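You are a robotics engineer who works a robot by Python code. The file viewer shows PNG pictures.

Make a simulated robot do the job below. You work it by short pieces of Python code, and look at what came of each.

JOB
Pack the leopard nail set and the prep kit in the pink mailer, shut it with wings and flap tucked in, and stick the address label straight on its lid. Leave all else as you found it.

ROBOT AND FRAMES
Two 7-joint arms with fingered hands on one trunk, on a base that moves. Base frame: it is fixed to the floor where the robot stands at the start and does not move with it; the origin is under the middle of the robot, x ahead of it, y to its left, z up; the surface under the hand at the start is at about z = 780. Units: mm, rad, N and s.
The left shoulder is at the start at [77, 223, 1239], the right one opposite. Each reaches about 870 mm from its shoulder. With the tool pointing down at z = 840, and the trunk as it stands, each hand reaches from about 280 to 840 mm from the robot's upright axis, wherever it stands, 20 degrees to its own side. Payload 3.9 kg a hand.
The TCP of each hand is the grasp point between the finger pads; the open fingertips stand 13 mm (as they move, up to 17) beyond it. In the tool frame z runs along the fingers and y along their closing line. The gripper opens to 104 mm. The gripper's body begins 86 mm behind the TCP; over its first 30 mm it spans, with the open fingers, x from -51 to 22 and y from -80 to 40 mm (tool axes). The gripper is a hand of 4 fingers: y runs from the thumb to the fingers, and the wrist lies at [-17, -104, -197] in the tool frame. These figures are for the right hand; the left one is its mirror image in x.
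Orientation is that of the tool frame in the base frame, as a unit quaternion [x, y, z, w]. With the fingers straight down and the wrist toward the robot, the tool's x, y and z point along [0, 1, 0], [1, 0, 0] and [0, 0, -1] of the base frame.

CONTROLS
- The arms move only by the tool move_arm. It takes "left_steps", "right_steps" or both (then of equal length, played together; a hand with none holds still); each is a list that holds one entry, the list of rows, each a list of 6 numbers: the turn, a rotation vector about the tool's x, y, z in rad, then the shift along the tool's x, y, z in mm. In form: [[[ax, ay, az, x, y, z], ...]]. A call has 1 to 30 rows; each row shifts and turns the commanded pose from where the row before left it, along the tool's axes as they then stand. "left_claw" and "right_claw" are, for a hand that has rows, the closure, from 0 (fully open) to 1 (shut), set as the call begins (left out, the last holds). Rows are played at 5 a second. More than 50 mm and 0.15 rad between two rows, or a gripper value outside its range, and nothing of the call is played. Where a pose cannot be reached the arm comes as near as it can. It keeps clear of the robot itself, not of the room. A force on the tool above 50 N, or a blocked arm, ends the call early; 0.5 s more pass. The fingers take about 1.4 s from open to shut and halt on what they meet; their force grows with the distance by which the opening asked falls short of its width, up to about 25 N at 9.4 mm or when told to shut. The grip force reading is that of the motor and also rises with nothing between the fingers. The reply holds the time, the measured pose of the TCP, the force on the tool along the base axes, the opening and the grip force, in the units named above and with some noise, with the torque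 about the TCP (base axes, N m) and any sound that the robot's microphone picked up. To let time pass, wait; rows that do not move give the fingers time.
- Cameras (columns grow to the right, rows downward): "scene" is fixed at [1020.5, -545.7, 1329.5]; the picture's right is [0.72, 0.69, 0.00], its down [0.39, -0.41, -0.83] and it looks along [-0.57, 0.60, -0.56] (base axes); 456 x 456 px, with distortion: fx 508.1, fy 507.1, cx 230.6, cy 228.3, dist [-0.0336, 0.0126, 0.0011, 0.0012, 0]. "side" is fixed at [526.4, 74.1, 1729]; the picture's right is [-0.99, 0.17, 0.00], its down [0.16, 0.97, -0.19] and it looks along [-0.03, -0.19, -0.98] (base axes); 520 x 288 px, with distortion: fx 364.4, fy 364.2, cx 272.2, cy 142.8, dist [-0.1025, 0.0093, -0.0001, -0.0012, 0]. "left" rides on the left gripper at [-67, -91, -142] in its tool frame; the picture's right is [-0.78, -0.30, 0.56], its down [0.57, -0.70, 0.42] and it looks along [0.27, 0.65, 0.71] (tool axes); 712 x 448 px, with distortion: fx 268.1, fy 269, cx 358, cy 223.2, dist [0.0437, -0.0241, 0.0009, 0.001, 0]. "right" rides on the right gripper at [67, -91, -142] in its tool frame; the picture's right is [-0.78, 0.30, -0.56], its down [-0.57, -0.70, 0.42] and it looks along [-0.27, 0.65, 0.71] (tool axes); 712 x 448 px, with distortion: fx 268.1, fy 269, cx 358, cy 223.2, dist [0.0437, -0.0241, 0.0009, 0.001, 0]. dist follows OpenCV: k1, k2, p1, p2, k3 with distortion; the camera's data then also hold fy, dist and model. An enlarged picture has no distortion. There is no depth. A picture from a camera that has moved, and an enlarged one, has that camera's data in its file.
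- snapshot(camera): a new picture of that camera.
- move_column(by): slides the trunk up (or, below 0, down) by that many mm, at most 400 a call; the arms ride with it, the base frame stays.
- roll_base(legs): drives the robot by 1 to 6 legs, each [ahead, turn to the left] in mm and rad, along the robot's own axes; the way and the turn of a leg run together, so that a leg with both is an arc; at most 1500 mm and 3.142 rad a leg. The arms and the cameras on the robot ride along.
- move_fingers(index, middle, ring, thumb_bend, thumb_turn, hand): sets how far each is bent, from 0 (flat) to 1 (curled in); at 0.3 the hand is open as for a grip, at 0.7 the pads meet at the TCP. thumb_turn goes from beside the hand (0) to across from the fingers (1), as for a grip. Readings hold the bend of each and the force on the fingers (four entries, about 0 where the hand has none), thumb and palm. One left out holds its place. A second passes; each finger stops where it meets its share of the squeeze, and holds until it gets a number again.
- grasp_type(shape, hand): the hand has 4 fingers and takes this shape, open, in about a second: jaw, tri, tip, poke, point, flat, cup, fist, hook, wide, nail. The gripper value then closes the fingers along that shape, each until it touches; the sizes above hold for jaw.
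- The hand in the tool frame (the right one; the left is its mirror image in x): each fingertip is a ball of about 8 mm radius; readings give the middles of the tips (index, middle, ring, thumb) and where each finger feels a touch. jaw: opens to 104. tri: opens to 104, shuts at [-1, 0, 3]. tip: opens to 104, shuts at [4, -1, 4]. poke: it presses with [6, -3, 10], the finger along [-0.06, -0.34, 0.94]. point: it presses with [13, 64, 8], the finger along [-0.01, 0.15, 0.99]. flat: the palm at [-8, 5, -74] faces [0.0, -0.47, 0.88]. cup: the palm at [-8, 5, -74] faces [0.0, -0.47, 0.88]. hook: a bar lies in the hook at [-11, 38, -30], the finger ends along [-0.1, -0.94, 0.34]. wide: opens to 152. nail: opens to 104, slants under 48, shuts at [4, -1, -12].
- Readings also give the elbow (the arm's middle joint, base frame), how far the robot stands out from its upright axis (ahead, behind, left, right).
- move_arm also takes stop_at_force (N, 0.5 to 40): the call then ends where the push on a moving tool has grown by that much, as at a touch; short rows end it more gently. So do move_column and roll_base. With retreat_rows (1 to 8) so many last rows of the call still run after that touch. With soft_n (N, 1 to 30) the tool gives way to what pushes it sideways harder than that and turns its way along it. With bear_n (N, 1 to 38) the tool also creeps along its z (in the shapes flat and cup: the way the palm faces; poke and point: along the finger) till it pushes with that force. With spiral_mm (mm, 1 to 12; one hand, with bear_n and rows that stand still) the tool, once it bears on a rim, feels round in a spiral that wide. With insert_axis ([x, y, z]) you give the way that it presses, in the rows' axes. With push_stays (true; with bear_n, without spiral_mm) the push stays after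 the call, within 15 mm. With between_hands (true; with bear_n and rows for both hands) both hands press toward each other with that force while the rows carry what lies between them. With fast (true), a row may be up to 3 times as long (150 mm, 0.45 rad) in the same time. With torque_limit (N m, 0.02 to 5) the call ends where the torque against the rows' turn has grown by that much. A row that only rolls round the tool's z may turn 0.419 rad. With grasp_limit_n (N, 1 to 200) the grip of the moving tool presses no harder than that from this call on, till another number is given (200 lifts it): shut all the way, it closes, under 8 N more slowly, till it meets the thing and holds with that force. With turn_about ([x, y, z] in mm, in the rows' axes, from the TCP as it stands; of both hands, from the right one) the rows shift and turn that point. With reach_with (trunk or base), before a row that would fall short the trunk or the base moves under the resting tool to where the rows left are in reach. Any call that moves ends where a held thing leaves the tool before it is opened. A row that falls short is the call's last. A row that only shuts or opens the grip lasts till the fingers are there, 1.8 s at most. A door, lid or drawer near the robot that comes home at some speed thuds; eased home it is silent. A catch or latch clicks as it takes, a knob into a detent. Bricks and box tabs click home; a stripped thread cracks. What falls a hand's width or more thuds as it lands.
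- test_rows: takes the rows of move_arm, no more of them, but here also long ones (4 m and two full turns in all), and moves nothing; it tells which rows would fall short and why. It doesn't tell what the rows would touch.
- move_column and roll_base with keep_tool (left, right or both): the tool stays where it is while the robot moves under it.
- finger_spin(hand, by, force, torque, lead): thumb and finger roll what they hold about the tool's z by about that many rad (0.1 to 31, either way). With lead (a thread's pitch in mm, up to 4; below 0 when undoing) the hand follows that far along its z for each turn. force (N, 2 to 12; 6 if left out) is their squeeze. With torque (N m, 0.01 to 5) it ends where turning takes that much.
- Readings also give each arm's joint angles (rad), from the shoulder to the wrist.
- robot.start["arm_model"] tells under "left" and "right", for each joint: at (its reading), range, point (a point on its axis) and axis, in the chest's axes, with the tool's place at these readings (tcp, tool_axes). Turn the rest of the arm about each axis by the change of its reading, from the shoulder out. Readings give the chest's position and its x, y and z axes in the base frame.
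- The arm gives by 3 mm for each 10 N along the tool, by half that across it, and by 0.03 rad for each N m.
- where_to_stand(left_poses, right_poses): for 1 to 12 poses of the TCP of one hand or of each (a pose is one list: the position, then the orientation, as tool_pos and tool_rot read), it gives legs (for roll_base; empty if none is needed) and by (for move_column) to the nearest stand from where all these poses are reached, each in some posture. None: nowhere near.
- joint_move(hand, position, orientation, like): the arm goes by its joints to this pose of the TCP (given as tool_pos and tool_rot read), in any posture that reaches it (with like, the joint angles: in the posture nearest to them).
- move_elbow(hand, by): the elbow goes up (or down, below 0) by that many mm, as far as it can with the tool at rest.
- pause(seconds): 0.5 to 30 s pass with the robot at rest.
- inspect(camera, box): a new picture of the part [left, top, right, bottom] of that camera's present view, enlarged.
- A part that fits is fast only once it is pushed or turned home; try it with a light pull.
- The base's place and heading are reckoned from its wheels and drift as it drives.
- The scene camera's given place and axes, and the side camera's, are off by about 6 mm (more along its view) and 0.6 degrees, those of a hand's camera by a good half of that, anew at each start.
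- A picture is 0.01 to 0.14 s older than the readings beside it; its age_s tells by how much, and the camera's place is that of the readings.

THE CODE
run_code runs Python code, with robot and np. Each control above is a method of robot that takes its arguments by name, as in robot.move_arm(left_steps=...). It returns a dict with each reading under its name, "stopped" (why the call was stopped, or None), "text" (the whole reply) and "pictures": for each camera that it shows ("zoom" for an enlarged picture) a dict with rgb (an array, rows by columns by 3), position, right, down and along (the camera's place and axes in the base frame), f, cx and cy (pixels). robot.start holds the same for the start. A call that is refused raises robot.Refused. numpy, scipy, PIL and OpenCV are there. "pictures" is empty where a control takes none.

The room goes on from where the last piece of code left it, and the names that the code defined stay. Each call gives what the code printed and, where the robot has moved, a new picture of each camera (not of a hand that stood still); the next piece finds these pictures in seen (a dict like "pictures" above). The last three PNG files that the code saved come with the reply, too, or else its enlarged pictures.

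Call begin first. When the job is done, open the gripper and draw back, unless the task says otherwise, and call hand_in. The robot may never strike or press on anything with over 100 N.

Request:
begin()

```text
The code runs in /workdir/runs/start0.
time_s: 0.0
left_tool_pos: [485.2, 131.6, 1063.8]
left_tool_rot: [0.707, 0.707, 0.0, 0.0]
left_force: [-0.1, 0.8, -0.2]
left_wrist_torque: [-0.03, -0.01, -0.03]
left_grip_width: 103.7
left_grasp_force: 0.1
left_shape: jaw
left_bend: [0.3, 0.3, 0.3, 0.3, 0.98]
left_finger forces: [0.0, 0.1, 0.0, 0.0, 0.0, 0.0]
left_fingertips: [[-12.5, 59.0, 2.9], [10.8, 59.8, 3.5], [35.8, 59.8, -1.1], [0.8, -61.2, 0.8]]
left_joint angles: [0.374, 0.22, -0.398, 2.339, 0.044, -2.011, 0.56]
left_elbow: [208.7, 265.1, 983.6]
right_tool_pos: [519.8, -265.5, 1035.7]
right_tool_rot: [0.707, 0.707, 0.0, 0.0]
right_force: [0.1, -0.2, 0.3]
right_wrist_torque: [0.01, 0.03, 0.01]
right_grip_width: 103.6
right_grasp_force: 0.0
right_shape: jaw
right_bend: [0.3, 0.3, 0.3, 0.3, 0.98]
right_finger forces: [0.0, 0.0, 0.0, 0.1, 0.1, 0.1]
right_fingertips: [[12.2, 58.7, 2.6], [-10.9, 60.4, 3.7], [-34.9, 59.4, 0.2], [0.5, -60.6, 0.8]]
right_joint angles: [0.234, 0.45, -0.058, 2.278, 0.358, -1.789, 0.387]
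right_elbow: [168.9, -342.7, 989.6]
trunk travel left (down, up): [-691.0, 249.0]
robot x, y, heading: [-2.7, 1.4, 0.001]
stands out: [596.0, 235.0, 336.0, 412.0]
chest position: [-0.0, 0.0, 1237.1]
chest axes: [[1.0, 0.0, -0.0002], [0.0, 1.0, 0.0], [0.0002, 0.0, 1.0]]
at 0 s; pictures: scene, right, left, side
```

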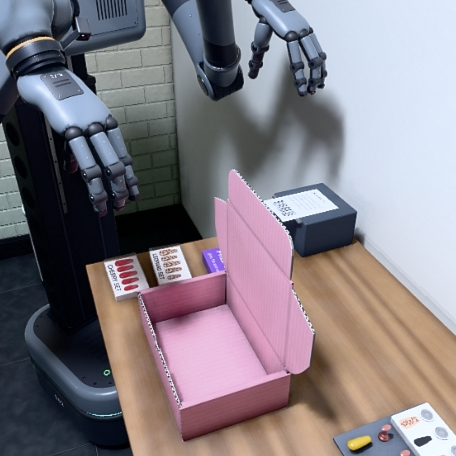

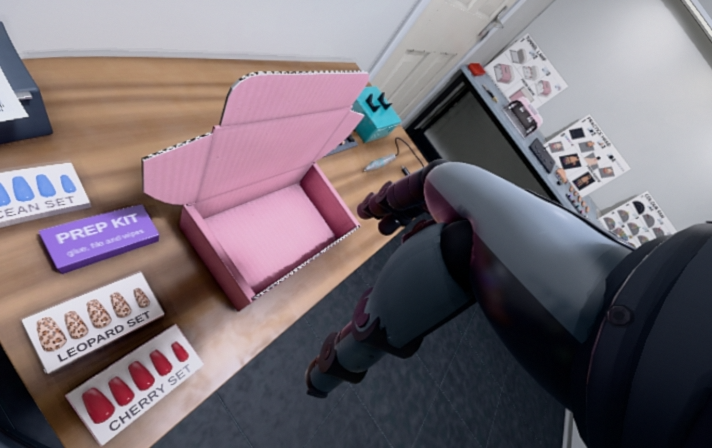

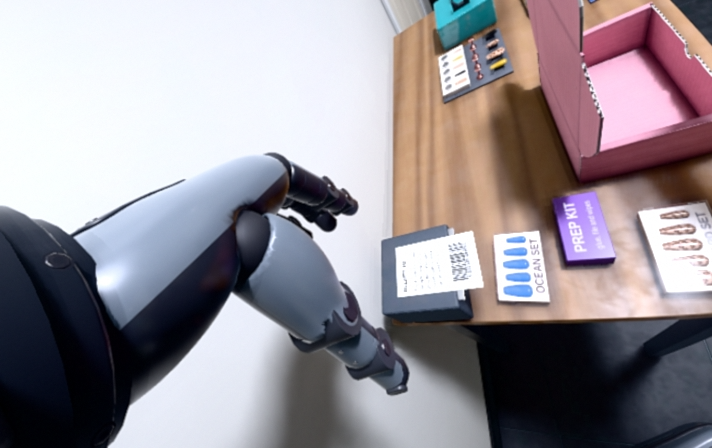

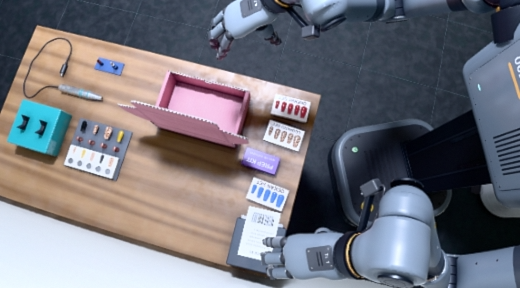

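```python
from PIL import Image
import cv2, json
print(robot.start.keys())
print(json.dumps(robot.start['arm_model'], default=lambda o: o.tolist() if hasattr(o,'tolist') else str(o)))
for k,v in robot.start['pictures'].items():
    print(k, {a:b for a,b in v.items() if a!='rgb'})
r=robot.inspect(camera='scene', box=[90,150,370,450])
r=robot.inspect(camera='side', box=[110,50,330,288])
r=robot.inspect(camera='right', box=[120,50,400,330])
```

```text
dict_keys(['stopped', 'text', 'time_s', 'left_tool_pos', 'left_tool_rot', 'left_force', 'left_wrist_torque', 'left_grip_width', 'left_grasp_force', 'left_shape', 'left_bend', 'left_finger forces', 'left_fingertips', 'left_joint angles', 'left_elbow', 'right_tool_pos', 'right_tool_rot', 'right_force', 'right_wrist_torque', 'right_grip_width', 'right_grasp_force', 'right_shape', 'right_bend', 'right_finger forces', 'right_fingertips', 'right_joint angles', 'right_elbow', 'trunk travel left (down, up)', 'robot x, y, heading', 'stands out', 'chest position', 'chest axes', 'pictures', 'arm_model'])
{"left": {"at": [0.37333, 0.22061, -0.39759, 2.33857, 0.04381, -2.0101, 0.55973], "range": [[-1.15192, 2.96706], [-0.40143, 2.56563], [-2.56563, 2.56563], [0.03491, 2.51327], [-2.86234, 2.86234], [-2.00713, 2.00713], [-3.00197, 3.00197]], "point": [[69.8, 153.6, 0.1], [77.3, 222.7, 1.4], [108.9, 239.9, -77.5], [207.7, 265.9, -254.8], [272.0, 207.9, -182.1], [380.8, 148.6, 23.2], [413.9, 148.6, -20.7]], "axis": [[0.0, -0.9554, -0.2955], [0.9311, -0.1078, 0.3486], [-0.3637, -0.1985, 0.9101], [-0.3871, -0.8565, -0.3415], [-0.357, 0.4807, -0.8009], [-0.4239, -0.8474, -0.3196], [-0.6015, -0.0004, 0.7989]], "slides": [false, false, false, false, false, false, false], "tcp": [485.2, 131.9, -173.3], "tool_axes": [[-0.0003, 1.0, 0.0002], [1.0,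 0.0003, -0.0004], [-0.0004, 0.0002, -1.0]]}, "right": {"at": [0.23405, 0.45047, -0.05742, 2.27713, 0.35727, -1.78931, 0.38764], "range": [[-1.15192, 2.96706], [-0.40143, 2.56563], [-2.56563, 2.56563], [0.03491, 2.51327], [-2.86234, 2.86234], [-2.00713, 2.00713], [-3.00197, 3.00197]], "point": [[69.8, -153.5, 0.1], [74.6, -222.8, 0.6], [94.5, -259.9, -75.2], [169.9, -342.9, -246.4], [258.4, -310.0, -184.2], [414.1, -281.5, -4.0], [447.2, -281.5, -47.9]], "axis": [[0.0, -0.9553, 0.2956], [-0.9727, -0.0685, -0.2217], [0.2294, -0.4274, -0.8745], [0.021, -0.896, 0.4435], [0.5915, 0.3688, 0.7171], [0.3016, -0.9259, 0.2275], [0.6019, -0.0002, -0.7986]], "slides": [false, false, false, false, false, false, false], "tcp": [518.5, -264.7, -200.6], "tool_axes": [[0.0003, 1.0, 0.0], [1.0, -0.0003, 0.0], [0.0, 0.0, -1.0]]}}
scene {'position': array([1020.5, -545.7, 1329.5]), 'right': array([0.7236, 0.6902, 0.    ]), 'down': array([ 0.3881, -0.4069, -0.827 ]), 'along': array([-0.5707,  0.5984, -0.5623]), 'f': 508.1, 'cx': 230.6, 'cy': 228.3, 'fy': 507.1, 'dist': array([-0.0336,  0.0126,  0.0011,  0.0012,  0.    ]), 'model': 'radial', 'age_s': 0.121}
right {'position': array([ 427.8, -198.6, 1178.8]), 'right': array([ 0.2963, -0.7753,  0.5577]), 'down': array([-0.7021, -0.5727, -0.4232]), 'along': array([ 0.6476, -0.2662, -0.7141]), 'f': 268.1, 'cx': 358.0, 'cy': 223.2, 'fy': 269.0, 'dist': array([ 0.0437, -0.0241,  0.0009,  0.001 ,  0.    ]), 'model': 'radial', 'age_s': 0.101}
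left {'position': array([ 394.1,   65.7, 1206.9]), 'right': array([-0.2961, -0.7763, -0.5564]), 'down': array([-0.7023,  0.5718, -0.424 ]), 'along': array([ 0.6474,  0.2652, -0.7146]), 'f': 268.1, 'cx': 358.0, 'cy': 223.2, 'fy': 269.0, 'dist': array([ 0.0437, -0.0241,  0.0009,  0.001 ,  0.    ]), 'model': 'radial', 'age_s': 0.1}
side {'position': array([ 526.4,   74.1, 1729. ]), 'right': array([-0.9862,  0.1658,  0.    ]), 'down': array([ 0.1628,  0.9685, -0.1886]), 'along': array([-0.0313, -0.186 , -0.982 ]), 'f': 364.4, 'cx': 272.2, 'cy': 142.8, 'fy': 364.2, 'dist': array([-1.025e-01,  9.300e-03, -1.000e-04, -1.200e-03,  0.000e+00]), 'model': 'radial', 'age_s': 0.09}
at 0 s; pictures: 002_zoom.png, 003_zoom.png, 004_zoom.png
```

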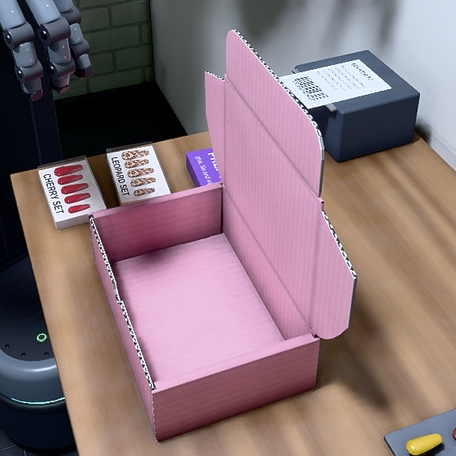

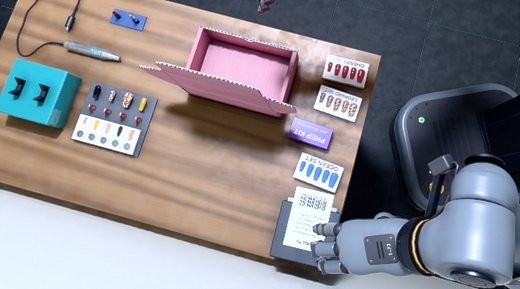

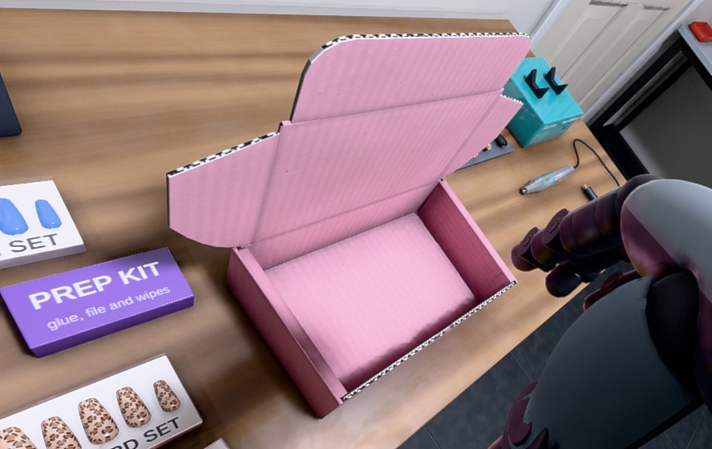

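```python
import os
def save(pic,name,scale=1):
    im=Image.fromarray(pic['rgb'] if isinstance(pic,dict) else pic)
    if scale!=1: im=im.resize((int(im.width*scale),int(im.height*scale)),Image.LANCZOS)
    im.save(name)
def camK(c):
    return np.array([[c['f'],0,c['cx']],[0,c.get('fy',c['f']) or c['f'],c['cy']],[0,0,1.]])
def camD(c):
    d=c.get('dist',None)
    return np.zeros(5) if d is None else np.array(d,float)
def camR(c): return np.array([c['right'],c['down'],c['along']],float)
def ray(c,uv):
    p=cv2.undistortPoints(np.array([[uv]],float),camK(c),camD(c))[0,0]
    d=camR(c).T@np.array([p[0],p[1],1.]); return np.array(c['position'],float), d/np.linalg.norm(d)
def onz(c,uv,z):
    o,d=ray(c,uv); return o+d*(z-o[2])/d[2]
def proj(c,P):
    P=np.atleast_2d(np.array(P,float)); Q=(camR(c)@(P-np.array(c['position'])).T).T
    uv,_=cv2.projectPoints(Q,np.zeros(3),np.zeros(3),camK(c),camD(c)); return uv[:,0,:]
def tri(obs):
    A=np.zeros((3,3));b=np.zeros(3);rs=[]
    for c,uv in obs:
        o,d=ray(c,uv);M=np.eye(3)-np.outer(d,d);A+=M;b+=M@o;rs.append((o,M))
    P=np.linalg.solve(A,b)
    return P,[round(float(np.linalg.norm(M@(P-o))),1) for o,M in rs]
np.set_printoptions(precision=3,suppress=True,linewidth=150)
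S0=robot.start['pictures']
Z={}
Z['side_box']=robot.inspect(camera='side', box=[110,50,270,170])['pictures']['zoom']
Z['side_items']=robot.inspect(camera='side', box=[210,80,350,288])['pictures']['zoom']
Z['left_box']=robot.inspect(camera='left', box=[500,0,712,200])['pictures']['zoom']
for k,v in Z.items(): print(k,v['rgb'].shape,{a:b for a,b in v.items() if a!='rgb'})
```

```text
side_box (289, 520, 3) {'position': array([ 526.4,   74.1, 1729. ]), 'right': array([-0.986,  0.166,  0.   ]), 'down': array([ 0.163,  0.969, -0.189]), 'along': array([-0.031, -0.186, -0.982]), 'f': 854.4, 'cx': 457.6, 'cy': 223.6, 'age_s': 0.09}
side_items (289, 520, 3) {'position': array([ 526.4,   74.1, 1729. ]), 'right': array([-0.986,  0.166,  0.   ]), 'down': array([ 0.163,  0.969, -0.189]), 'along': array([-0.031, -0.186, -0.982]), 'f': 496.7, 'cx': 248.7, 'cy': 86.3, 'age_s': 0.09}
left_box (449, 712, 3) {'position': array([ 394.1,   65.7, 1206.9]), 'right': array([-0.296, -0.776, -0.556]), 'down': array([-0.702,  0.572, -0.424]), 'along': array([ 0.647,  0.265, -0.715]), 'f': 560.0, 'cx': -182.5, 'cy': 496.5, 'age_s': 0.1}
at 0 s; pictures: 005_zoom.png, 006_zoom.png, 007_zoom.png
```

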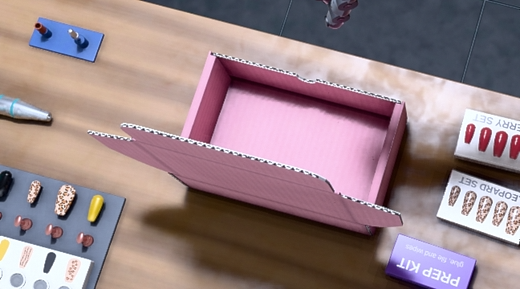

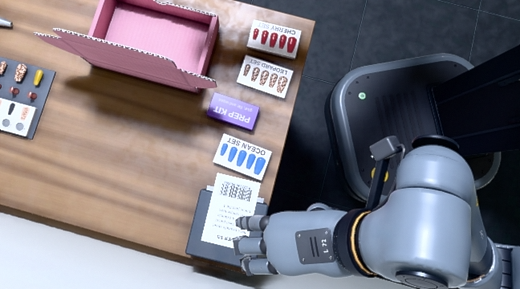

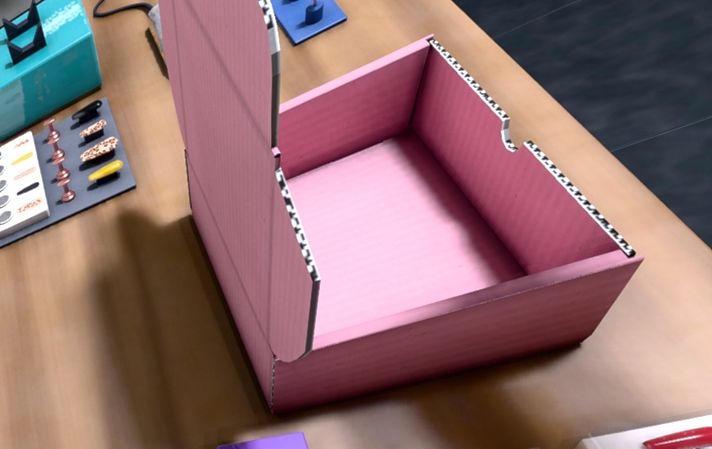

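```python
Z['scene_box']=robot.inspect(camera='scene', box=[90,150,370,450])['pictures']['zoom']
Z['right_box']=robot.inspect(camera='right', box=[120,50,400,330])['pictures']['zoom']
sc=Z['scene_box'];rb=Z['right_box'];lb=Z['left_box'];sb=Z['side_box']
pts={
'front_top_near':[(sc,(90,216)),(rb,(341,403)),(lb,(640,258)),(sb,(406,103))],
'front_top_far':[(sc,(152,391)),(rb,(516,283)),(lb,(431,37)),(sb,(211,53))],
'back_top_far':[(sc,(319,337)),(rb,(443,179))],
'back_top_near':[(sc,(222,183)),(rb,(232,248)),(lb,(275,358))],
'back_bot_near':[(lb,(273,414)),(sb,(372,234)),(rb,(227,286))],
'front_bot_near':[(lb,(582,343)),(rb,(321,418))],
'front_bot_far':[(sc,(157,442)),],
'lid_top_near':[(sc,(224,78)),(rb,(281,122)),(lb,(276,150))],
'lid_top_far':[(sc,(323,199)),(rb,(503,90))],
'wingN_top':[(sc,(205,72)),(rb,(168,174)),(lb,(319,279)),(sb,(402,214))],
'wingF_top':[(sc,(356,277)),(rb,(522,103)),(sb,(88,132))],
}
for k,o in pts.items():
    if len(o)>1: print(k,*tri(o))
    else: print(k,onz(*o[0],780))
```

```text
front_top_near [ 534.109 -237.331  837.135] [4.9, 2.0, 2.4, 2.9]
front_top_far [ 732.038 -328.677  841.052] [1.9, 2.6, 1.2, 2.3]
back_top_far [ 790.677 -203.318  841.406] [1.9, 1.9]
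back_top_near [ 594.4   -110.455  836.668] [0.8, 1.7, 1.5]
back_bot_near [ 594.047 -111.933  770.612] [1.3, 0.2, 1.3]
front_bot_near [ 534.916 -239.636  771.165] [1.0, 1.0]
front_bot_far [ 734.123 -327.785  780.   ]
lid_top_near [ 607.093 -117.766  972.623] [2.8, 3.5, 3.2]
lid_top_far [ 780.17  -198.687  975.963] [1.3, 1.3]
wingN_top [554.534 -93.231 946.497] [2.6, 1.0, 2.9, 3.6]
wingF_top [ 830.437 -220.411  949.875] [1.7, 1.6, 2.6]
at 0 s; pictures: 008_zoom.png, 009_zoom.png
```

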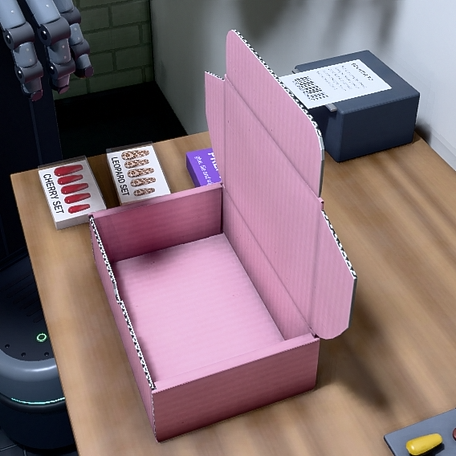

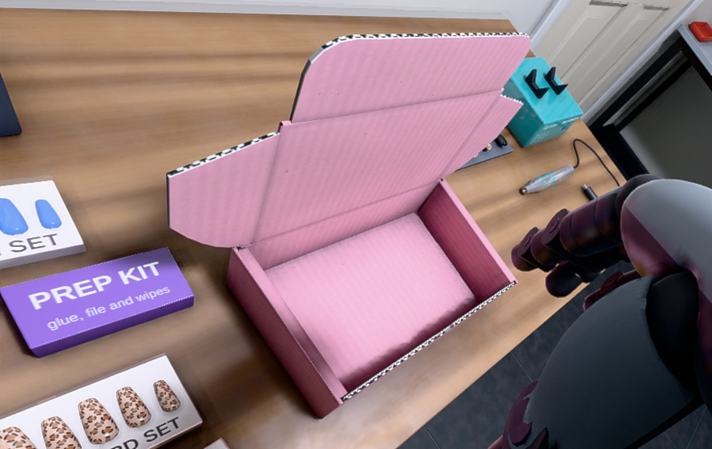

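```python
Z['r_items']=robot.inspect(camera='right', box=[0,150,260,448])['pictures']['zoom']
Z['l_items']=robot.inspect(camera='left', box=[470,160,712,330])['pictures']['zoom']
Z['l_label']=robot.inspect(camera='left', box=[370,200,560,340])['pictures']['zoom']
```

```text
at 0 s; pictures: 010_zoom.png, 011_zoom.png, 012_zoom.png
```

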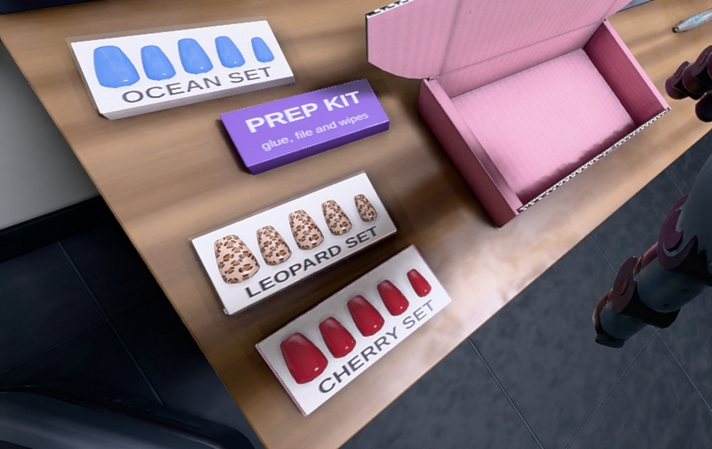

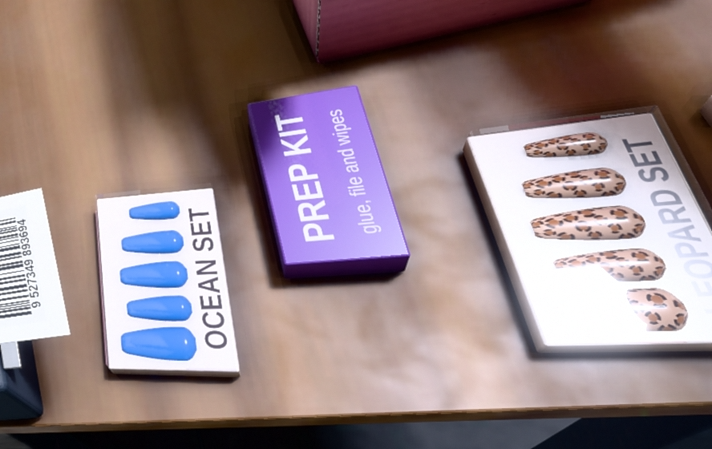

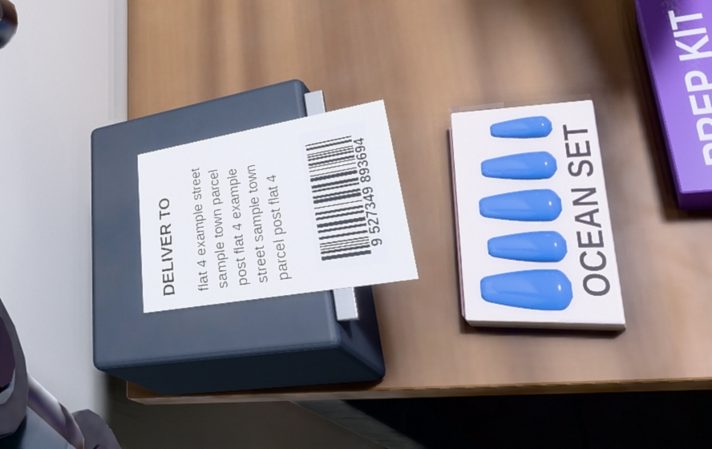

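```python
Z['sc_items']=robot.inspect(camera='scene', box=[95,210,235,320])['pictures']['zoom']
Z['sc_label']=robot.inspect(camera='scene', box=[255,165,365,265])['pictures']['zoom']
Z['sd_items']=robot.inspect(camera='side', box=[225,85,325,180])['pictures']['zoom']
```

```text
at 0 s; pictures: 013_zoom.png, 014_zoom.png, 015_zoom.png
```

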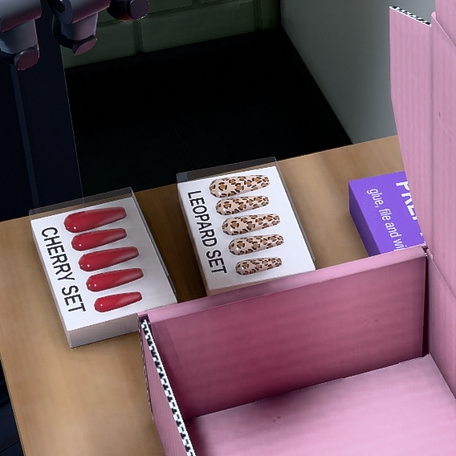

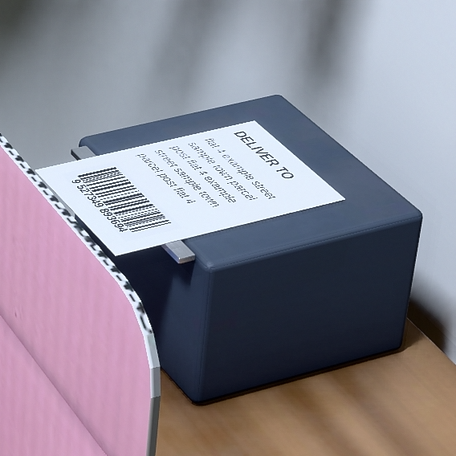

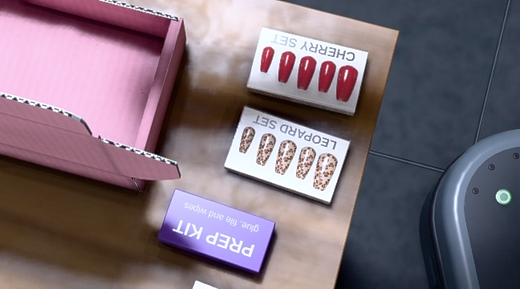

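```python
ri=Z['r_items'];li=Z['l_items'];ll=Z['l_label'];si=Z['sc_items'];sl=Z['sc_label'];di=Z['sd_items']
pts={
'prep_BL':[(ri,(220,114)),(li,(283,264)),(di,(258,272)),(si,(348,180))],
'prep_BR':[(ri,(367,78)),(li,(248,103)),(di,(159,238))],
'prep_FR':[(ri,(389,120)),(li,(357,86)),(di,(176,189))],
'prep_FL':[(ri,(247,166)),(li,(409,255)),(di,(275,222))],
'leo_BL(card)':[(ri,(191,240)),(li,(537,346)),(di,(331,203)),(si,(276,167))],
'leo_BR(card)':[(ri,(365,172)),(li,(467,137)),(di,(224,165)),(si,(314,267))],
'leo_FR(card)':[(ri,(397,229)),(li,(651,113)),(di,(246,107)),(si,(208,291))],
'leo_FL(card)':[(ri,(228,313)),(di,(350,141)),(si,(178,183))],
'leo_BL(top)':[(ri,(181,235)),(si,(275,157))],
'cherry_BL':[(ri,(257,345)),(di,(355,108)),(si,(131,196))],
'cherry_BR':[(ri,(413,245)),(di,(248,81)),(si,(176,302))],
'lab_backL':[(ll,(143,312)),(sl,(254,121))],
'lab_backR':[(ll,(138,154)),(sl,(348,201))],
'lab_frontR':[(ll,(384,99)),(sl,(115,255))],
'lab_frontL':[(ll,(418,279)),(sl,(36,170))],
'prn_topFR':[(ll,(299,80)),(sl,(208,267))],
'prn_topBR':[(ll,(92,130)),(sl,(422,216))],
'prn_topBL':[(ll,(94,368)),(sl,(279,95))],
'bar_R':[(ll,(322,90)),(sl,(180,260))],
}
U=np.array([0.907,-0.421,0]);V=np.array([0.421,0.907,0]);C=np.array([663,-220,0])
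for k,o in pts.items():
    P,e=tri(o); print(k,P.round(1),e,'uv',round((P-C)@U,1),round((P-C)@V,1))
for uv in [(320,95),(38,26),(0,140),(280,270),(100,220),(0,183)]:
    P=onz(S0['side'],uv,772);print(uv,P,'uv',round((P-C)@U,1),round((P-C)@V,1))
```

```text
prep_BL [499.8 -29.8 790.6] [10.2, 11.7, 10.5, 31.3] uv -228.1 103.8
prep_BR [585.2 -64.8 794. ] [1.9, 1.2, 2.8] uv -135.9 108.0
prep_FR [ 563.2 -103.9  793.9] [1.0, 0.8, 1.7] uv -139.4 63.3
prep_FL [484.2 -60.7 793.2] [0.6, 0.6, 1.2] uv -229.2 69.2
leo_BL(card) [434.4 -69.8 780.5] [1.1, 1.1, 2.7, 2.6] uv -270.6 39.9
leo_BR(card) [ 519.4 -118.1  785.1] [1.1, 0.5, 1.2, 1.9] uv -173.1 31.9
leo_FR(card) [ 492.4 -167.1  784.1] [1.1, 1.5, 1.8, 2.6] uv -177.0 -23.8
leo_FL(card) [ 407.8 -119.4  782.6] [0.6, 2.9, 3.4] uv -273.8 -16.3
leo_BL(top) [434.4 -66.6 785.7] [0.2, 0.2] uv -271.9 42.9
cherry_BL [ 398.9 -146.5  784.3] [0.5, 4.2, 4.7] uv -270.5 -44.5
cherry_BR [ 487.9 -185.9  786.1] [0.2, 4.2, 4.3] uv -173.2 -42.8
lab_backL [555.3 185.  844.7] [3.2, 3.2] uv -268.2 322.0
lab_backR [627.  153.8 845.7] [2.7, 2.7] uv -190.0 323.9
lab_frontR [581.3  46.9 846.5] [1.1, 1.1] uv -186.4 207.7
lab_frontL [510.4  78.7 844.3] [0.7, 0.7] uv -264.2 206.6
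prn_topFR [613.1  70.4 844.2] [1.9, 1.9] uv -167.6 242.4
prn_topBR [655.5 169.7 843.9] [3.7, 3.7] uv -170.8 350.3
prn_topBL [546.  218.9 841.4] [3.3, 3.3] uv -290.9 348.8
bar_R [602.   65.1 845. ] [1.5, 1.5] uv -175.3 232.9
(320, 95) [ 343.777 -217.613  772.   ] uv -290.5 -132.2
(38, 26) [1134.09  -579.393  772.   ] uv 578.6 -127.6
(0, 140) [1257.802 -243.422  772.   ] uv 549.3 229.2
(280, 270) [530.75  220.375 772.   ] uv -305.3 343.7
(100, 220) [978.078  22.254 772.   ] uv 183.8 352.4
(0, 183) [1261.159 -120.158  772.   ] uv 500.5 342.4
at 0 s; pictures: none, as the robot has not moved
```

```python
from scipy.spatial.transform import Rotation as Rot, Slerp
ST={'r':robot.start}
def upd(r):
    if 'left_tool_pos' in r: ST['r']=r
    if r.get('stopped'): print('STOPPED:',r['stopped'])
    return r
def pose(h):
    r=ST['r']; return np.array(r[h+'_tool_pos'],float), Rot.from_quat(r[h+'_tool_rot']).as_matrix()
r=upd(robot.move_column(by=100))
r=upd(robot.roll_base(legs=[[0,-1.0]]))
print(r['text'])
```

```text
time_s: 4.9
left_tool_pos: [368.4, -342.2, 1163.1]
left_tool_rot: [0.961, 0.275, 0.0, -0.001]
left_force: [-0.1, 0.0, -0.2]
left_wrist_torque: [-0.03, 0.01, -0.01]
left_grip_width: 103.7
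left_grasp_force: 0.1
left_shape: jaw
left_bend: [0.3, 0.3, 0.3, 0.3, 0.98]
left_finger forces: [0.1, 0.0, 0.0, 0.0, 0.0, 0.0]
left_fingertips: [[-12.5, 59.0, 2.9], [10.8, 59.8, 3.5], [35.8, 59.8, -1.1], [0.8, -61.2, 0.8]]
left_joint angles: [0.374, 0.222, -0.398, 2.339, 0.045, -2.011, 0.56]
left_elbow: [337.6, -34.3, 1082.6]
right_tool_pos: [49.3, -581.1, 1137.9]
right_tool_rot: [0.962, 0.274, 0.0, 0.0]
right_force: [-0.6, 0.7, -0.2]
right_wrist_torque: [0.0, -0.01, 0.01]
right_grip_width: 103.6
right_grasp_force: 0.1
right_shape: jaw
right_bend: [0.3, 0.3, 0.3, 0.3, 0.98]
right_finger forces: [0.1, 0.1, 0.1, 0.1, 0.1, 0.1]
right_fingertips: [[12.2, 58.7, 2.6], [-10.9, 60.4, 3.7], [-34.4, 60.3, 0.3], [0.5, -60.6, 0.8]]
right_joint angles: [0.236, 0.452, -0.056, 2.276, 0.36, -1.791, 0.387]
right_elbow: [-199.9, -324.8, 1089.7]
trunk travel left (down, up): [-790.0, 150.0]
robot x, y, heading: [-1.6, -2.5, -1.02]
stands out: [597.0, 235.0, 337.0, 412.0]
chest position: [-0.0, -0.5, 1337.9]
chest axes: [[0.5275, -0.8495, -0.0002], [0.8495, 0.5275, -0.0004], [0.0005, 0.0001, 1.0]]
at 5 s; pictures: scene, right, left, side
```

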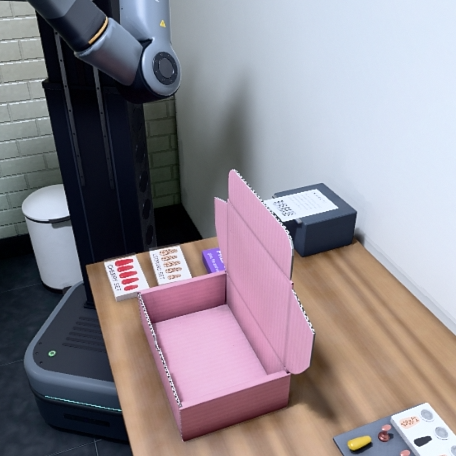

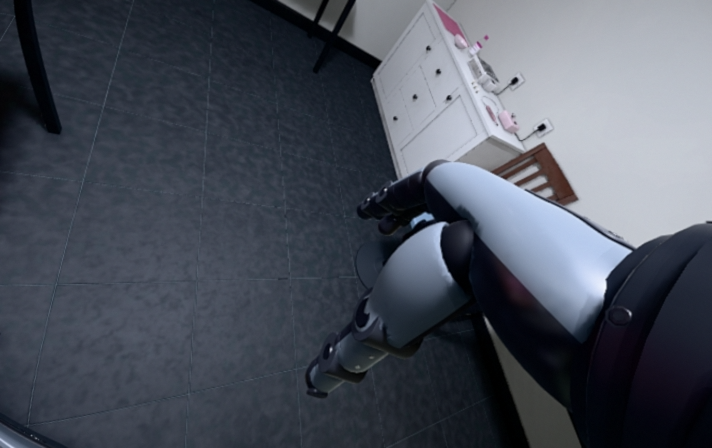

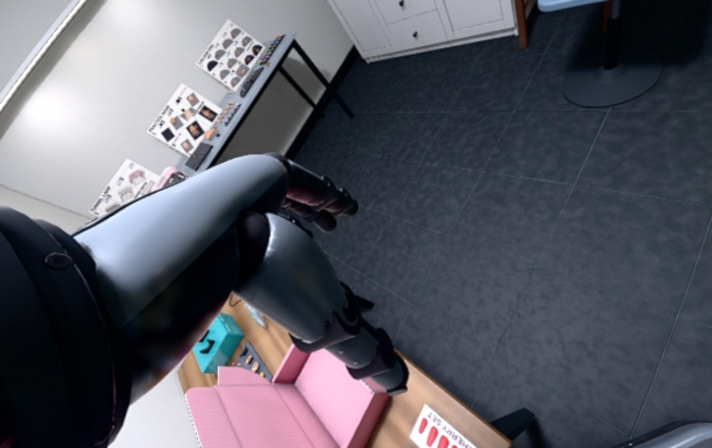

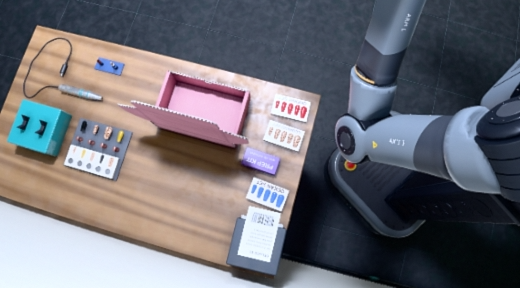

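```python
def uvz(P): 
    P=np.array(P,float); return np.array([(P-C)@U,(P-C)@V,P[2]]).round(1)
for cam,uv in [('left',(610,107)),('left',(562,92)),('left',(660,75)),('left',(352,117)),('left',(525,47)),('left',(533,412)),('right',(55,133)),('right',(316,72)),('right',(356,260))]:
    P=onz(seen[cam],uv,0);print(cam,uv,P.round(),uvz(P))
P=onz(seen['scene'],(60,285),0);print('bin',P,uvz(P))
```

```text
left (610, 107) [  -27. -1471.     0.] [  -99.2 -1425.2     0. ]
left (562, 92) [  127. -1654.     0.] [  117.7 -1525.8     0. ]
left (660, 75) [ -215. -1578.     0.] [ -224.5 -1601.3     0. ]
left (352, 117) [ 1580. -2157.     0.] [ 1647.8 -1370.9     0. ]
left (525, 47) [  254. -2116.     0.] [  427.4 -1891.6     0. ]
left (533, 412) [ 385. -202.    0.] [-260.1 -100.9    0. ]
right (55, 133) [1089. -521.    0.] [512.9 -93.6   0. ]
right (316, 72) [ 1581. -2173.     0.] [ 1655.2 -1385.      0. ]
right (356, 260) [   63. -1533.     0.] [    8.6 -1443.5     0. ]
bin [-544.971  103.399    0.   ] [-1231.8  -215.2     0. ]
at 5 s; pictures: none, as the robot has not moved
```

```python
hU=np.arctan2(U[1],U[0]); hV=hU+np.pi/2
x,y,h=ST['r']['robot x, y, heading']
r=upd(robot.roll_base(legs=[[0,(hU-np.pi/2)-h],[440,0],[0,np.pi/2]]))
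x,y,h=r['robot x, y, heading'];print(x,y,h,uvz([x,y,0]))
d=-30-uvz([x,y,0])[0]
r=upd(robot.roll_base(legs=[[0,hU-h],[float(d),0]]))
x,y,h=r['robot x, y, heading'];print(x,y,h,uvz([x,y,0]))
r=upd(robot.roll_base(legs=[[0,hV-h]]))
x,y,h=r['robot x, y, heading'];print(x,y,h,uvz([x,y,0]))
print(r['text'])
```

```text
-195.4 -401.0 -0.469 [-702.4 -525.6    0. ]
413.1 -685.3 -0.426 [ -30.8 -527.2    0. ]
414.2 -688.5 1.127 [ -28.4 -529.7    0. ]
time_s: 22.8
left_tool_pos: [507.4, -189.7, 1164.5]
left_tool_rot: [0.222, 0.975, 0.0, 0.0]
left_force: [0.1, 0.4, 0.4]
left_wrist_torque: [-0.04, 0.03, -0.02]
left_grip_width: 103.7
left_grasp_force: 0.1
left_shape: jaw
left_bend: [0.3, 0.3, 0.3, 0.3, 0.98]
left_finger forces: [0.0, 0.0, 0.0, 0.0, 0.0, 0.1]
left_fingertips: [[-12.5, 59.0, 2.9], [10.8, 59.8, 3.5], [35.8, 59.8, -1.1], [0.8, -61.2, 0.8]]
left_joint angles: [0.375, 0.223, -0.396, 2.339, 0.049, -2.012, 0.562]
left_elbow: [263.9, -383.0, 1083.3]
right_tool_pos: [879.4, -331.5, 1137.5]
right_tool_rot: [0.222, 0.975, 0.0, 0.001]
right_force: [0.1, 0.1, -0.8]
right_wrist_torque: [0.03, -0.02, -0.01]
right_grip_width: 103.6
right_grasp_force: 0.1
right_shape: jaw
right_bend: [0.3, 0.3, 0.3, 0.3, 0.98]
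right_finger forces: [0.1, 0.0, 0.1, 0.0, 0.0, 0.0]
right_fingertips: [[12.2, 58.7, 2.6], [-10.9, 60.4, 3.7], [-34.4, 60.3, 0.3], [0.5, -60.6, 0.8]]
right_joint angles: [0.236, 0.452, -0.056, 2.276, 0.36, -1.791, 0.387]
right_elbow: [798.1, -679.7, 1091.2]
trunk travel left (down, up): [-790.0, 150.0]
robot x, y, heading: [414.2, -688.5, 1.127]
stands out: [596.0, 235.0, 336.0, 413.0]
chest position: [416.1, -684.2, 1337.0]
chest axes: [[0.4336, 0.9011, -0.0001], [-0.9011, 0.4336, 0.0007], [0.0007, -0.0002, 1.0]]
at 23 s; pictures: scene, right, left, side
```

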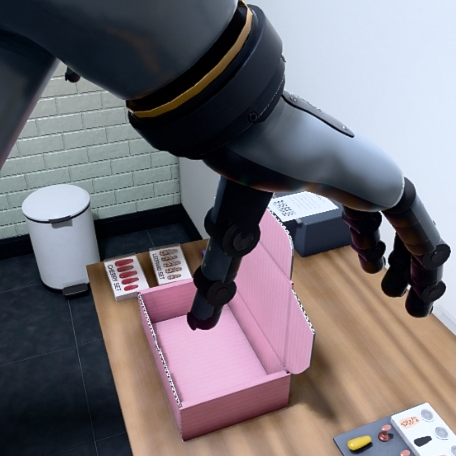

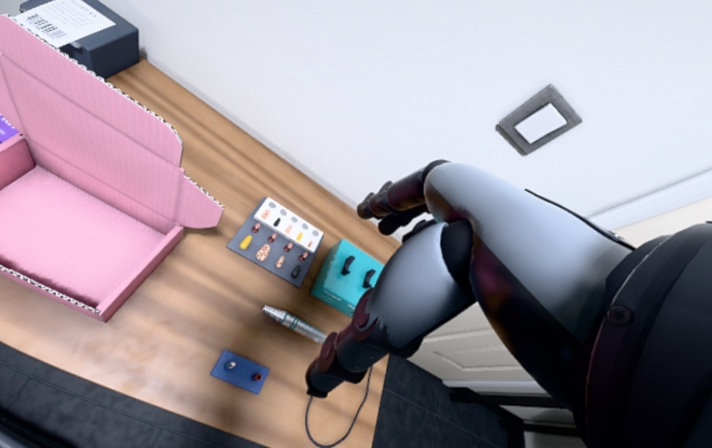

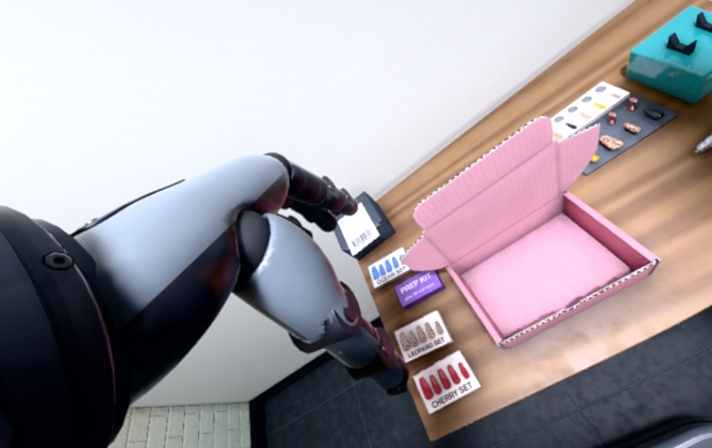

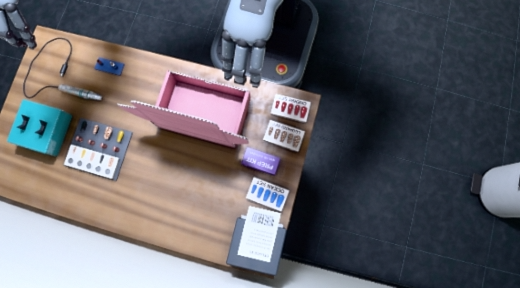

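```python
Z['L1']=robot.inspect(camera='left', box=[390,100,680,360])['pictures']['zoom']
Z['R1']=robot.inspect(camera='right', box=[0,20,240,330])['pictures']['zoom']
Z['L1i']=robot.inspect(camera='left', box=[350,230,510,430])['pictures']['zoom']
```

```text
at 23 s; pictures: 023_zoom.png, 024_zoom.png, 025_zoom.png
```

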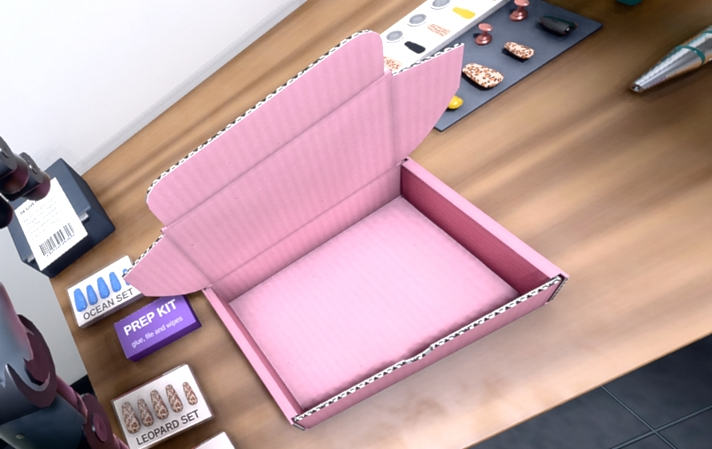

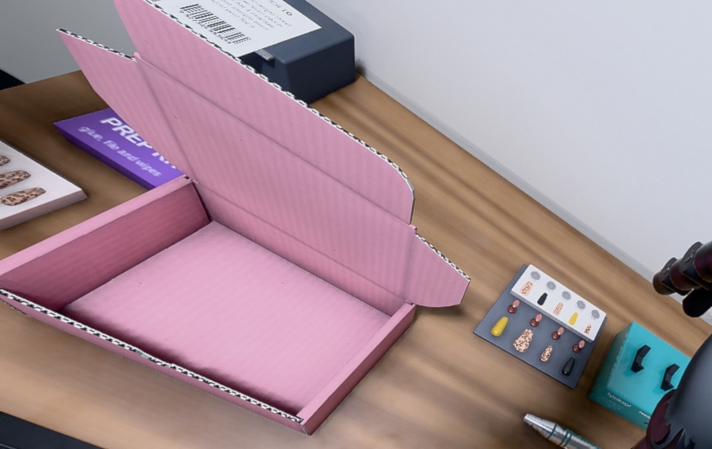

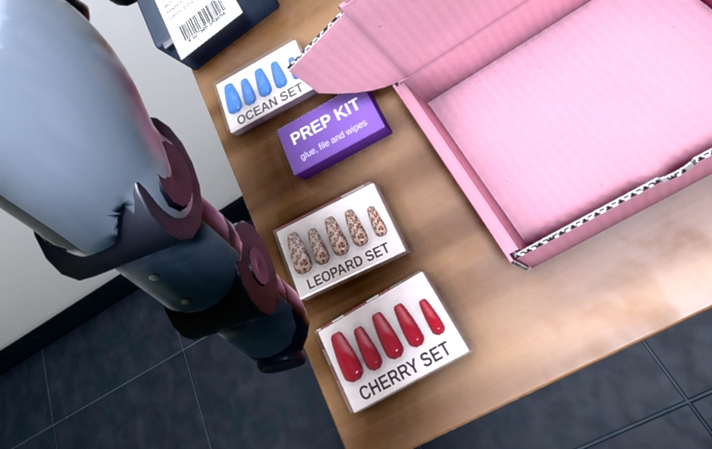

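```python
L1=Z['L1'];R1=Z['R1'];L1i=Z['L1i']
pts={
'top_BL':[(L1,(202,290)),(R1,(185,176))],
'top_BR':[(L1,(408,157)),(R1,(415,306))],
'top_FR':[(L1,(569,276)),(R1,(304,425))],
'in_BL':[(L1,(229,302)),(R1,(212,221))],
'lid_TL':[(L1,(162,229)),(R1,(135,53))],
'lid_TR':[(L1,(388,70)),(R1,(415,227))],
'wingL':[(L1,(123,277)),(R1,(57,30))],
'wingR':[(L1,(463,44)),(R1,(470,280))],
'prep_FL':[(L1,(128,357)),(R1,(54,124))],
'leo_BR':[(L1,(186,364)),(R1,(85,192))],
}
for k,o in pts.items():
    P,e=tri(o); print(k,P.round(1),e,'uv',uvz(P))
for k,uv,z in [('top_FL',(L1,(290,424)),838)]:
    print(k,uvz(onz(*uv,z)))
for k,uv,z in [('leoBL',(275,230),786),('leoBR',(374,181),786),('leoFR',(408,250),786),('leoFL',(301,301),786),('cherBL',(319,331),786),('cherBR',(420,272),786),('prepBL',(278,129),793),('prepFL',(294,174),793),('prepFR',(387,128),793),('oceFL',(230,132),786)]:
    print(k,uvz(onz(L1i,uv,z)))
```

```text
top_BL [571.4 -84.6 832.4] [2.6, 2.6] uv [-140.1   84.3  832.4]
top_BR [ 776.2 -176.5  832.1] [1.7, 1.7] uv [ 84.4  87.2 832.1]
top_FR [ 718.7 -306.5  830.6] [1.3, 1.3] uv [ 86.9 -55.  830.6]
in_BL [580.8 -92.8 775.8] [3.1, 3.1] uv [-128.1   80.7  775.8]
lid_TL [583.9 -92.5 974.5] [2.3, 2.3] uv [-125.4   82.3  974.5]
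lid_TR [ 763.  -171.4  973.1] [1.2, 1.2] uv [ 70.2  86.2 973.1]
wingL [534.  -71.1 948. ] [2.9, 2.9] uv [-179.7   80.8  948. ]
wingR [ 813.6 -194.6  945.8] [0.6, 0.6] uv [125.9  86.4 945.8]
prep_FL [463.2 -37.  791.1] [3.2, 3.2] uv [-258.3   81.9  791.1]
leo_BR [496.3 -90.2 772.5] [3.2, 3.2] uv [-205.9   47.6  772.5]
top_FL [-139.3  -56.3  838. ]
leoBL [-300.3   53.9  786. ]
leoBR [-201.2   46.7  786. ]
leoFR [-204.2  -11.   786. ]
leoFL [-303.1   -5.8  786. ]
cherBL [-298.6  -30.9  786. ]
cherBR [-204.3  -28.   786. ]
prepBL [-255.6  129.6  793. ]
prepFL [-260.    84.9  793. ]
prepFR [-167.9   76.2  793. ]
oceFL [-304.6  158.6  786. ]
at 23 s; pictures: none, as the robot has not moved
```

```python
U0,V0,C0=U.copy(),V.copy(),C.copy().astype(float)
ang=np.arctan2(U0[1],U0[0])+np.radians(0.7)
C=C0+U0*(-27)+V0*15.5
U=np.array([np.cos(ang),np.sin(ang),0]);V=np.array([-np.sin(ang),np.cos(ang),0]);K=np.array([0,0,1.])
def B(): return np.array([U,V,K]).T
def W(p): return C+B()@np.array(p,float)
def bp(h):
    p,R=pose(h); return B().T@(p-C), B().T@R
def Rzy(z,y):
    z=np.array(z,float);z/=np.linalg.norm(z);y=np.array(y,float);y-=z*(y@z);y/=np.linalg.norm(y)
    return np.array([np.cross(y,z),y,z]).T
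def rot(axis,deg):
    a=np.array(axis,float);return Rot.from_rotvec(a/np.linalg.norm(a)*np.radians(deg)).as_matrix()
DOWN=Rzy([0,0,-1],[0,1,0])
def rows_from(p,R,poses):
    out=[]
    for q,Q in poses:
        out.append([float(a) for a in list(Rot.from_matrix(R.T@Q).as_rotvec())+list(R.T@(np.array(q,float)-p))]); p,R=np.array(q,float),Q
    return out
def interp(p,R,q,Q,n):
    rv=Rot.from_matrix(R.T@Q).as_rotvec()
    return [(p+(np.array(q,float)-p)*i/n, R@Rot.from_rotvec(rv*i/n).as_matrix()) for i in range(1,n+1)]
def nsteps(p,R,q,Q,step,astep):
    return int(max(1,np.ceil(np.linalg.norm(np.array(q,float)-p)/step),np.ceil(np.linalg.norm(Rot.from_matrix(R.T@Q).as_rotvec())/astep)))
def show(h):
    r=ST['r'];p,R=bp(h)
    print(h,'pos',p.round(1),'z',R[:,2].round(2),'y',R[:,1].round(2),'F',(B().T@np.array(r[h+'_force'])).round(1),'w',r[h+'_grip_width'],'g',r[h+'_grasp_force'],'ff',r[h+'_finger forces'],'q',np.round(r[h+'_joint angles'],2))
def go(left=None,right=None,step=30,astep=0.1,hold=0,test=False,quiet=False,**kw):
    # left/right: (pos,R) or list of them, in the box frame
    T={h:(t if isinstance(t,list) else [t]) for h,t in (('left',left),('right',right)) if t is not None}
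    cur={h:bp(h) for h in T}; P={h:[] for h in T}; c=dict(cur)
    for i in range(len(next(iter(T.values())))):
        tg={h:(np.array(T[h][i][0],float) if T[h][i][0] is not None else c[h][0], T[h][i][1] if T[h][i][1] is not None else c[h][1]) for h in T}
        n=max(nsteps(*c[h],*tg[h],step,astep) for h in T)
        for h in T: P[h]+=interp(*c[h],*tg[h],n); c[h]=tg[h]
    rows={h:rows_from(*cur[h],P[h])+[[0.]*6]*hold for h in T}
    N=len(next(iter(rows.values())))
    if test:
        r=robot.test_rows(**{h+'_steps':[rows[h][:30]] for h in T}); print(r['text']); return r
    for s in range(0,N,30):
        r=upd(robot.move_arm(**{h+'_steps':[rows[h][s:s+30]] for h in T},**kw))
        if r.get('stopped'): break
    if not quiet:
        for h in T: show(h)
    return r
def tips(h):
    p,R=bp(h); return p+np.array(ST['r'][h+'_fingertips'])@R.T
show('left');show('right')
r=upd(robot.move_column(by=-60))
go(left=([-225,-20,1000],DOWN),right=([260,-120,1000],DOWN))
print(ST['r']['text'])
```

```text
left pos [-127.5  -52.  1164.5] z [ 0.  0. -1.] y [0.03 1.   0.  ] F [-0.1  0.4  0.4] w 103.7 g 0.1 ff [0.0, 0.0, 0.0, 0.0, 0.0, 0.1] q [ 0.38  0.22 -0.4   2.34  0.05 -2.01  0.56]
right pos [ 269.9  -28.8 1137.5] z [ 0.  0. -1.] y [0.03 1.   0.  ] F [ 0.1  0.1 -0.8] w 103.6 g 0.1 ff [0.1, 0.0, 0.1, 0.0, 0.0, 0.0] q [ 0.24  0.45 -0.06  2.28  0.36 -1.79  0.39]
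left pos [-225.3  -21.  1000.9] z [-0. -0. -1.] y [ 0.  1. -0.] F [-0.1 -0.9  1.2] w 103.7 g 0.0 ff [0.0, 0.0, 0.0, 0.0, 0.1, 0.1] q [ 0.09  0.35 -0.21  2.23  0.14 -1.61  0.41]
right pos [ 260.5 -120.6 1000.3] z [-0. -0. -1.] y [ 0.  1. -0.] F [0.1 1.9 0.6] w 103.8 g 0.1 ff [0.0, 0.0, 0.1, 0.0, 0.1, 0.0] q [-0.21  0.42 -0.13  2.51  0.22 -1.58  0.34]
time_s: 25.5
left_tool_pos: [430.9, -121.4, 1000.9]
left_tool_rot: [0.21, 0.978, -0.001, -0.002]
left_force: [-0.5, -0.8, 1.2]
left_wrist_torque: [-0.01, -0.05, 0.0]
left_grip_width: 103.7
left_grasp_force: 0.0
left_shape: jaw
left_bend: [0.3, 0.3, 0.3, 0.3, 0.98]
left_finger forces: [0.0, 0.0, 0.0, 0.0, 0.1, 0.1]
left_fingertips: [[-12.5, 59.0, 2.9], [10.8, 59.8, 3.5], [35.8, 59.8, -1.1], [0.8, -61.2, 0.8]]
left_joint angles: [0.089, 0.346, -0.213, 2.229, 0.138, -1.614, 0.414]
left_elbow: [187.4, -431.4, 1009.1]
right_tool_pos: [833.2, -411.3, 1000.3]
right_tool_rot: [0.211, 0.977, 0.0, -0.002]
right_force: [0.9, 1.7, 0.6]
right_wrist_torque: [-0.01, 0.05, -0.02]
right_grip_width: 103.8
right_grasp_force: 0.1
right_shape: jaw
right_bend: [0.3, 0.3, 0.3, 0.3, 0.98]
right_finger forces: [0.0, 0.0, 0.1, 0.0, 0.1, 0.0]
right_fingertips: [[12.2, 58.7, 2.6], [-10.9, 60.4, 3.7], [-34.4, 60.3, 0.3], [0.5, -60.6, 0.8]]
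right_joint angles: [-0.208, 0.415, -0.129, 2.51, 0.223, -1.583, 0.344]
right_elbow: [732.9, -799.4, 1009.2]
left joints allow a turn about the tool's z of: [4.014, -1.222]
right joints allow a turn about the tool's z of: [1.222, -4.189]
trunk travel left (down, up): [-730.0, 210.0]
robot x, y, heading: [414.2, -688.5, 1.125]
stands out: [590.0, 235.0, 380.0, 403.0]
chest position: [414.9, -683.9, 1276.9]
chest axes: [[0.4346, 0.9006, 0.0002], [-0.9006, 0.4346, 0.0], [-0.0001, -0.0001, 1.0]]
at 25 s; pictures: scene, right, left, side
```

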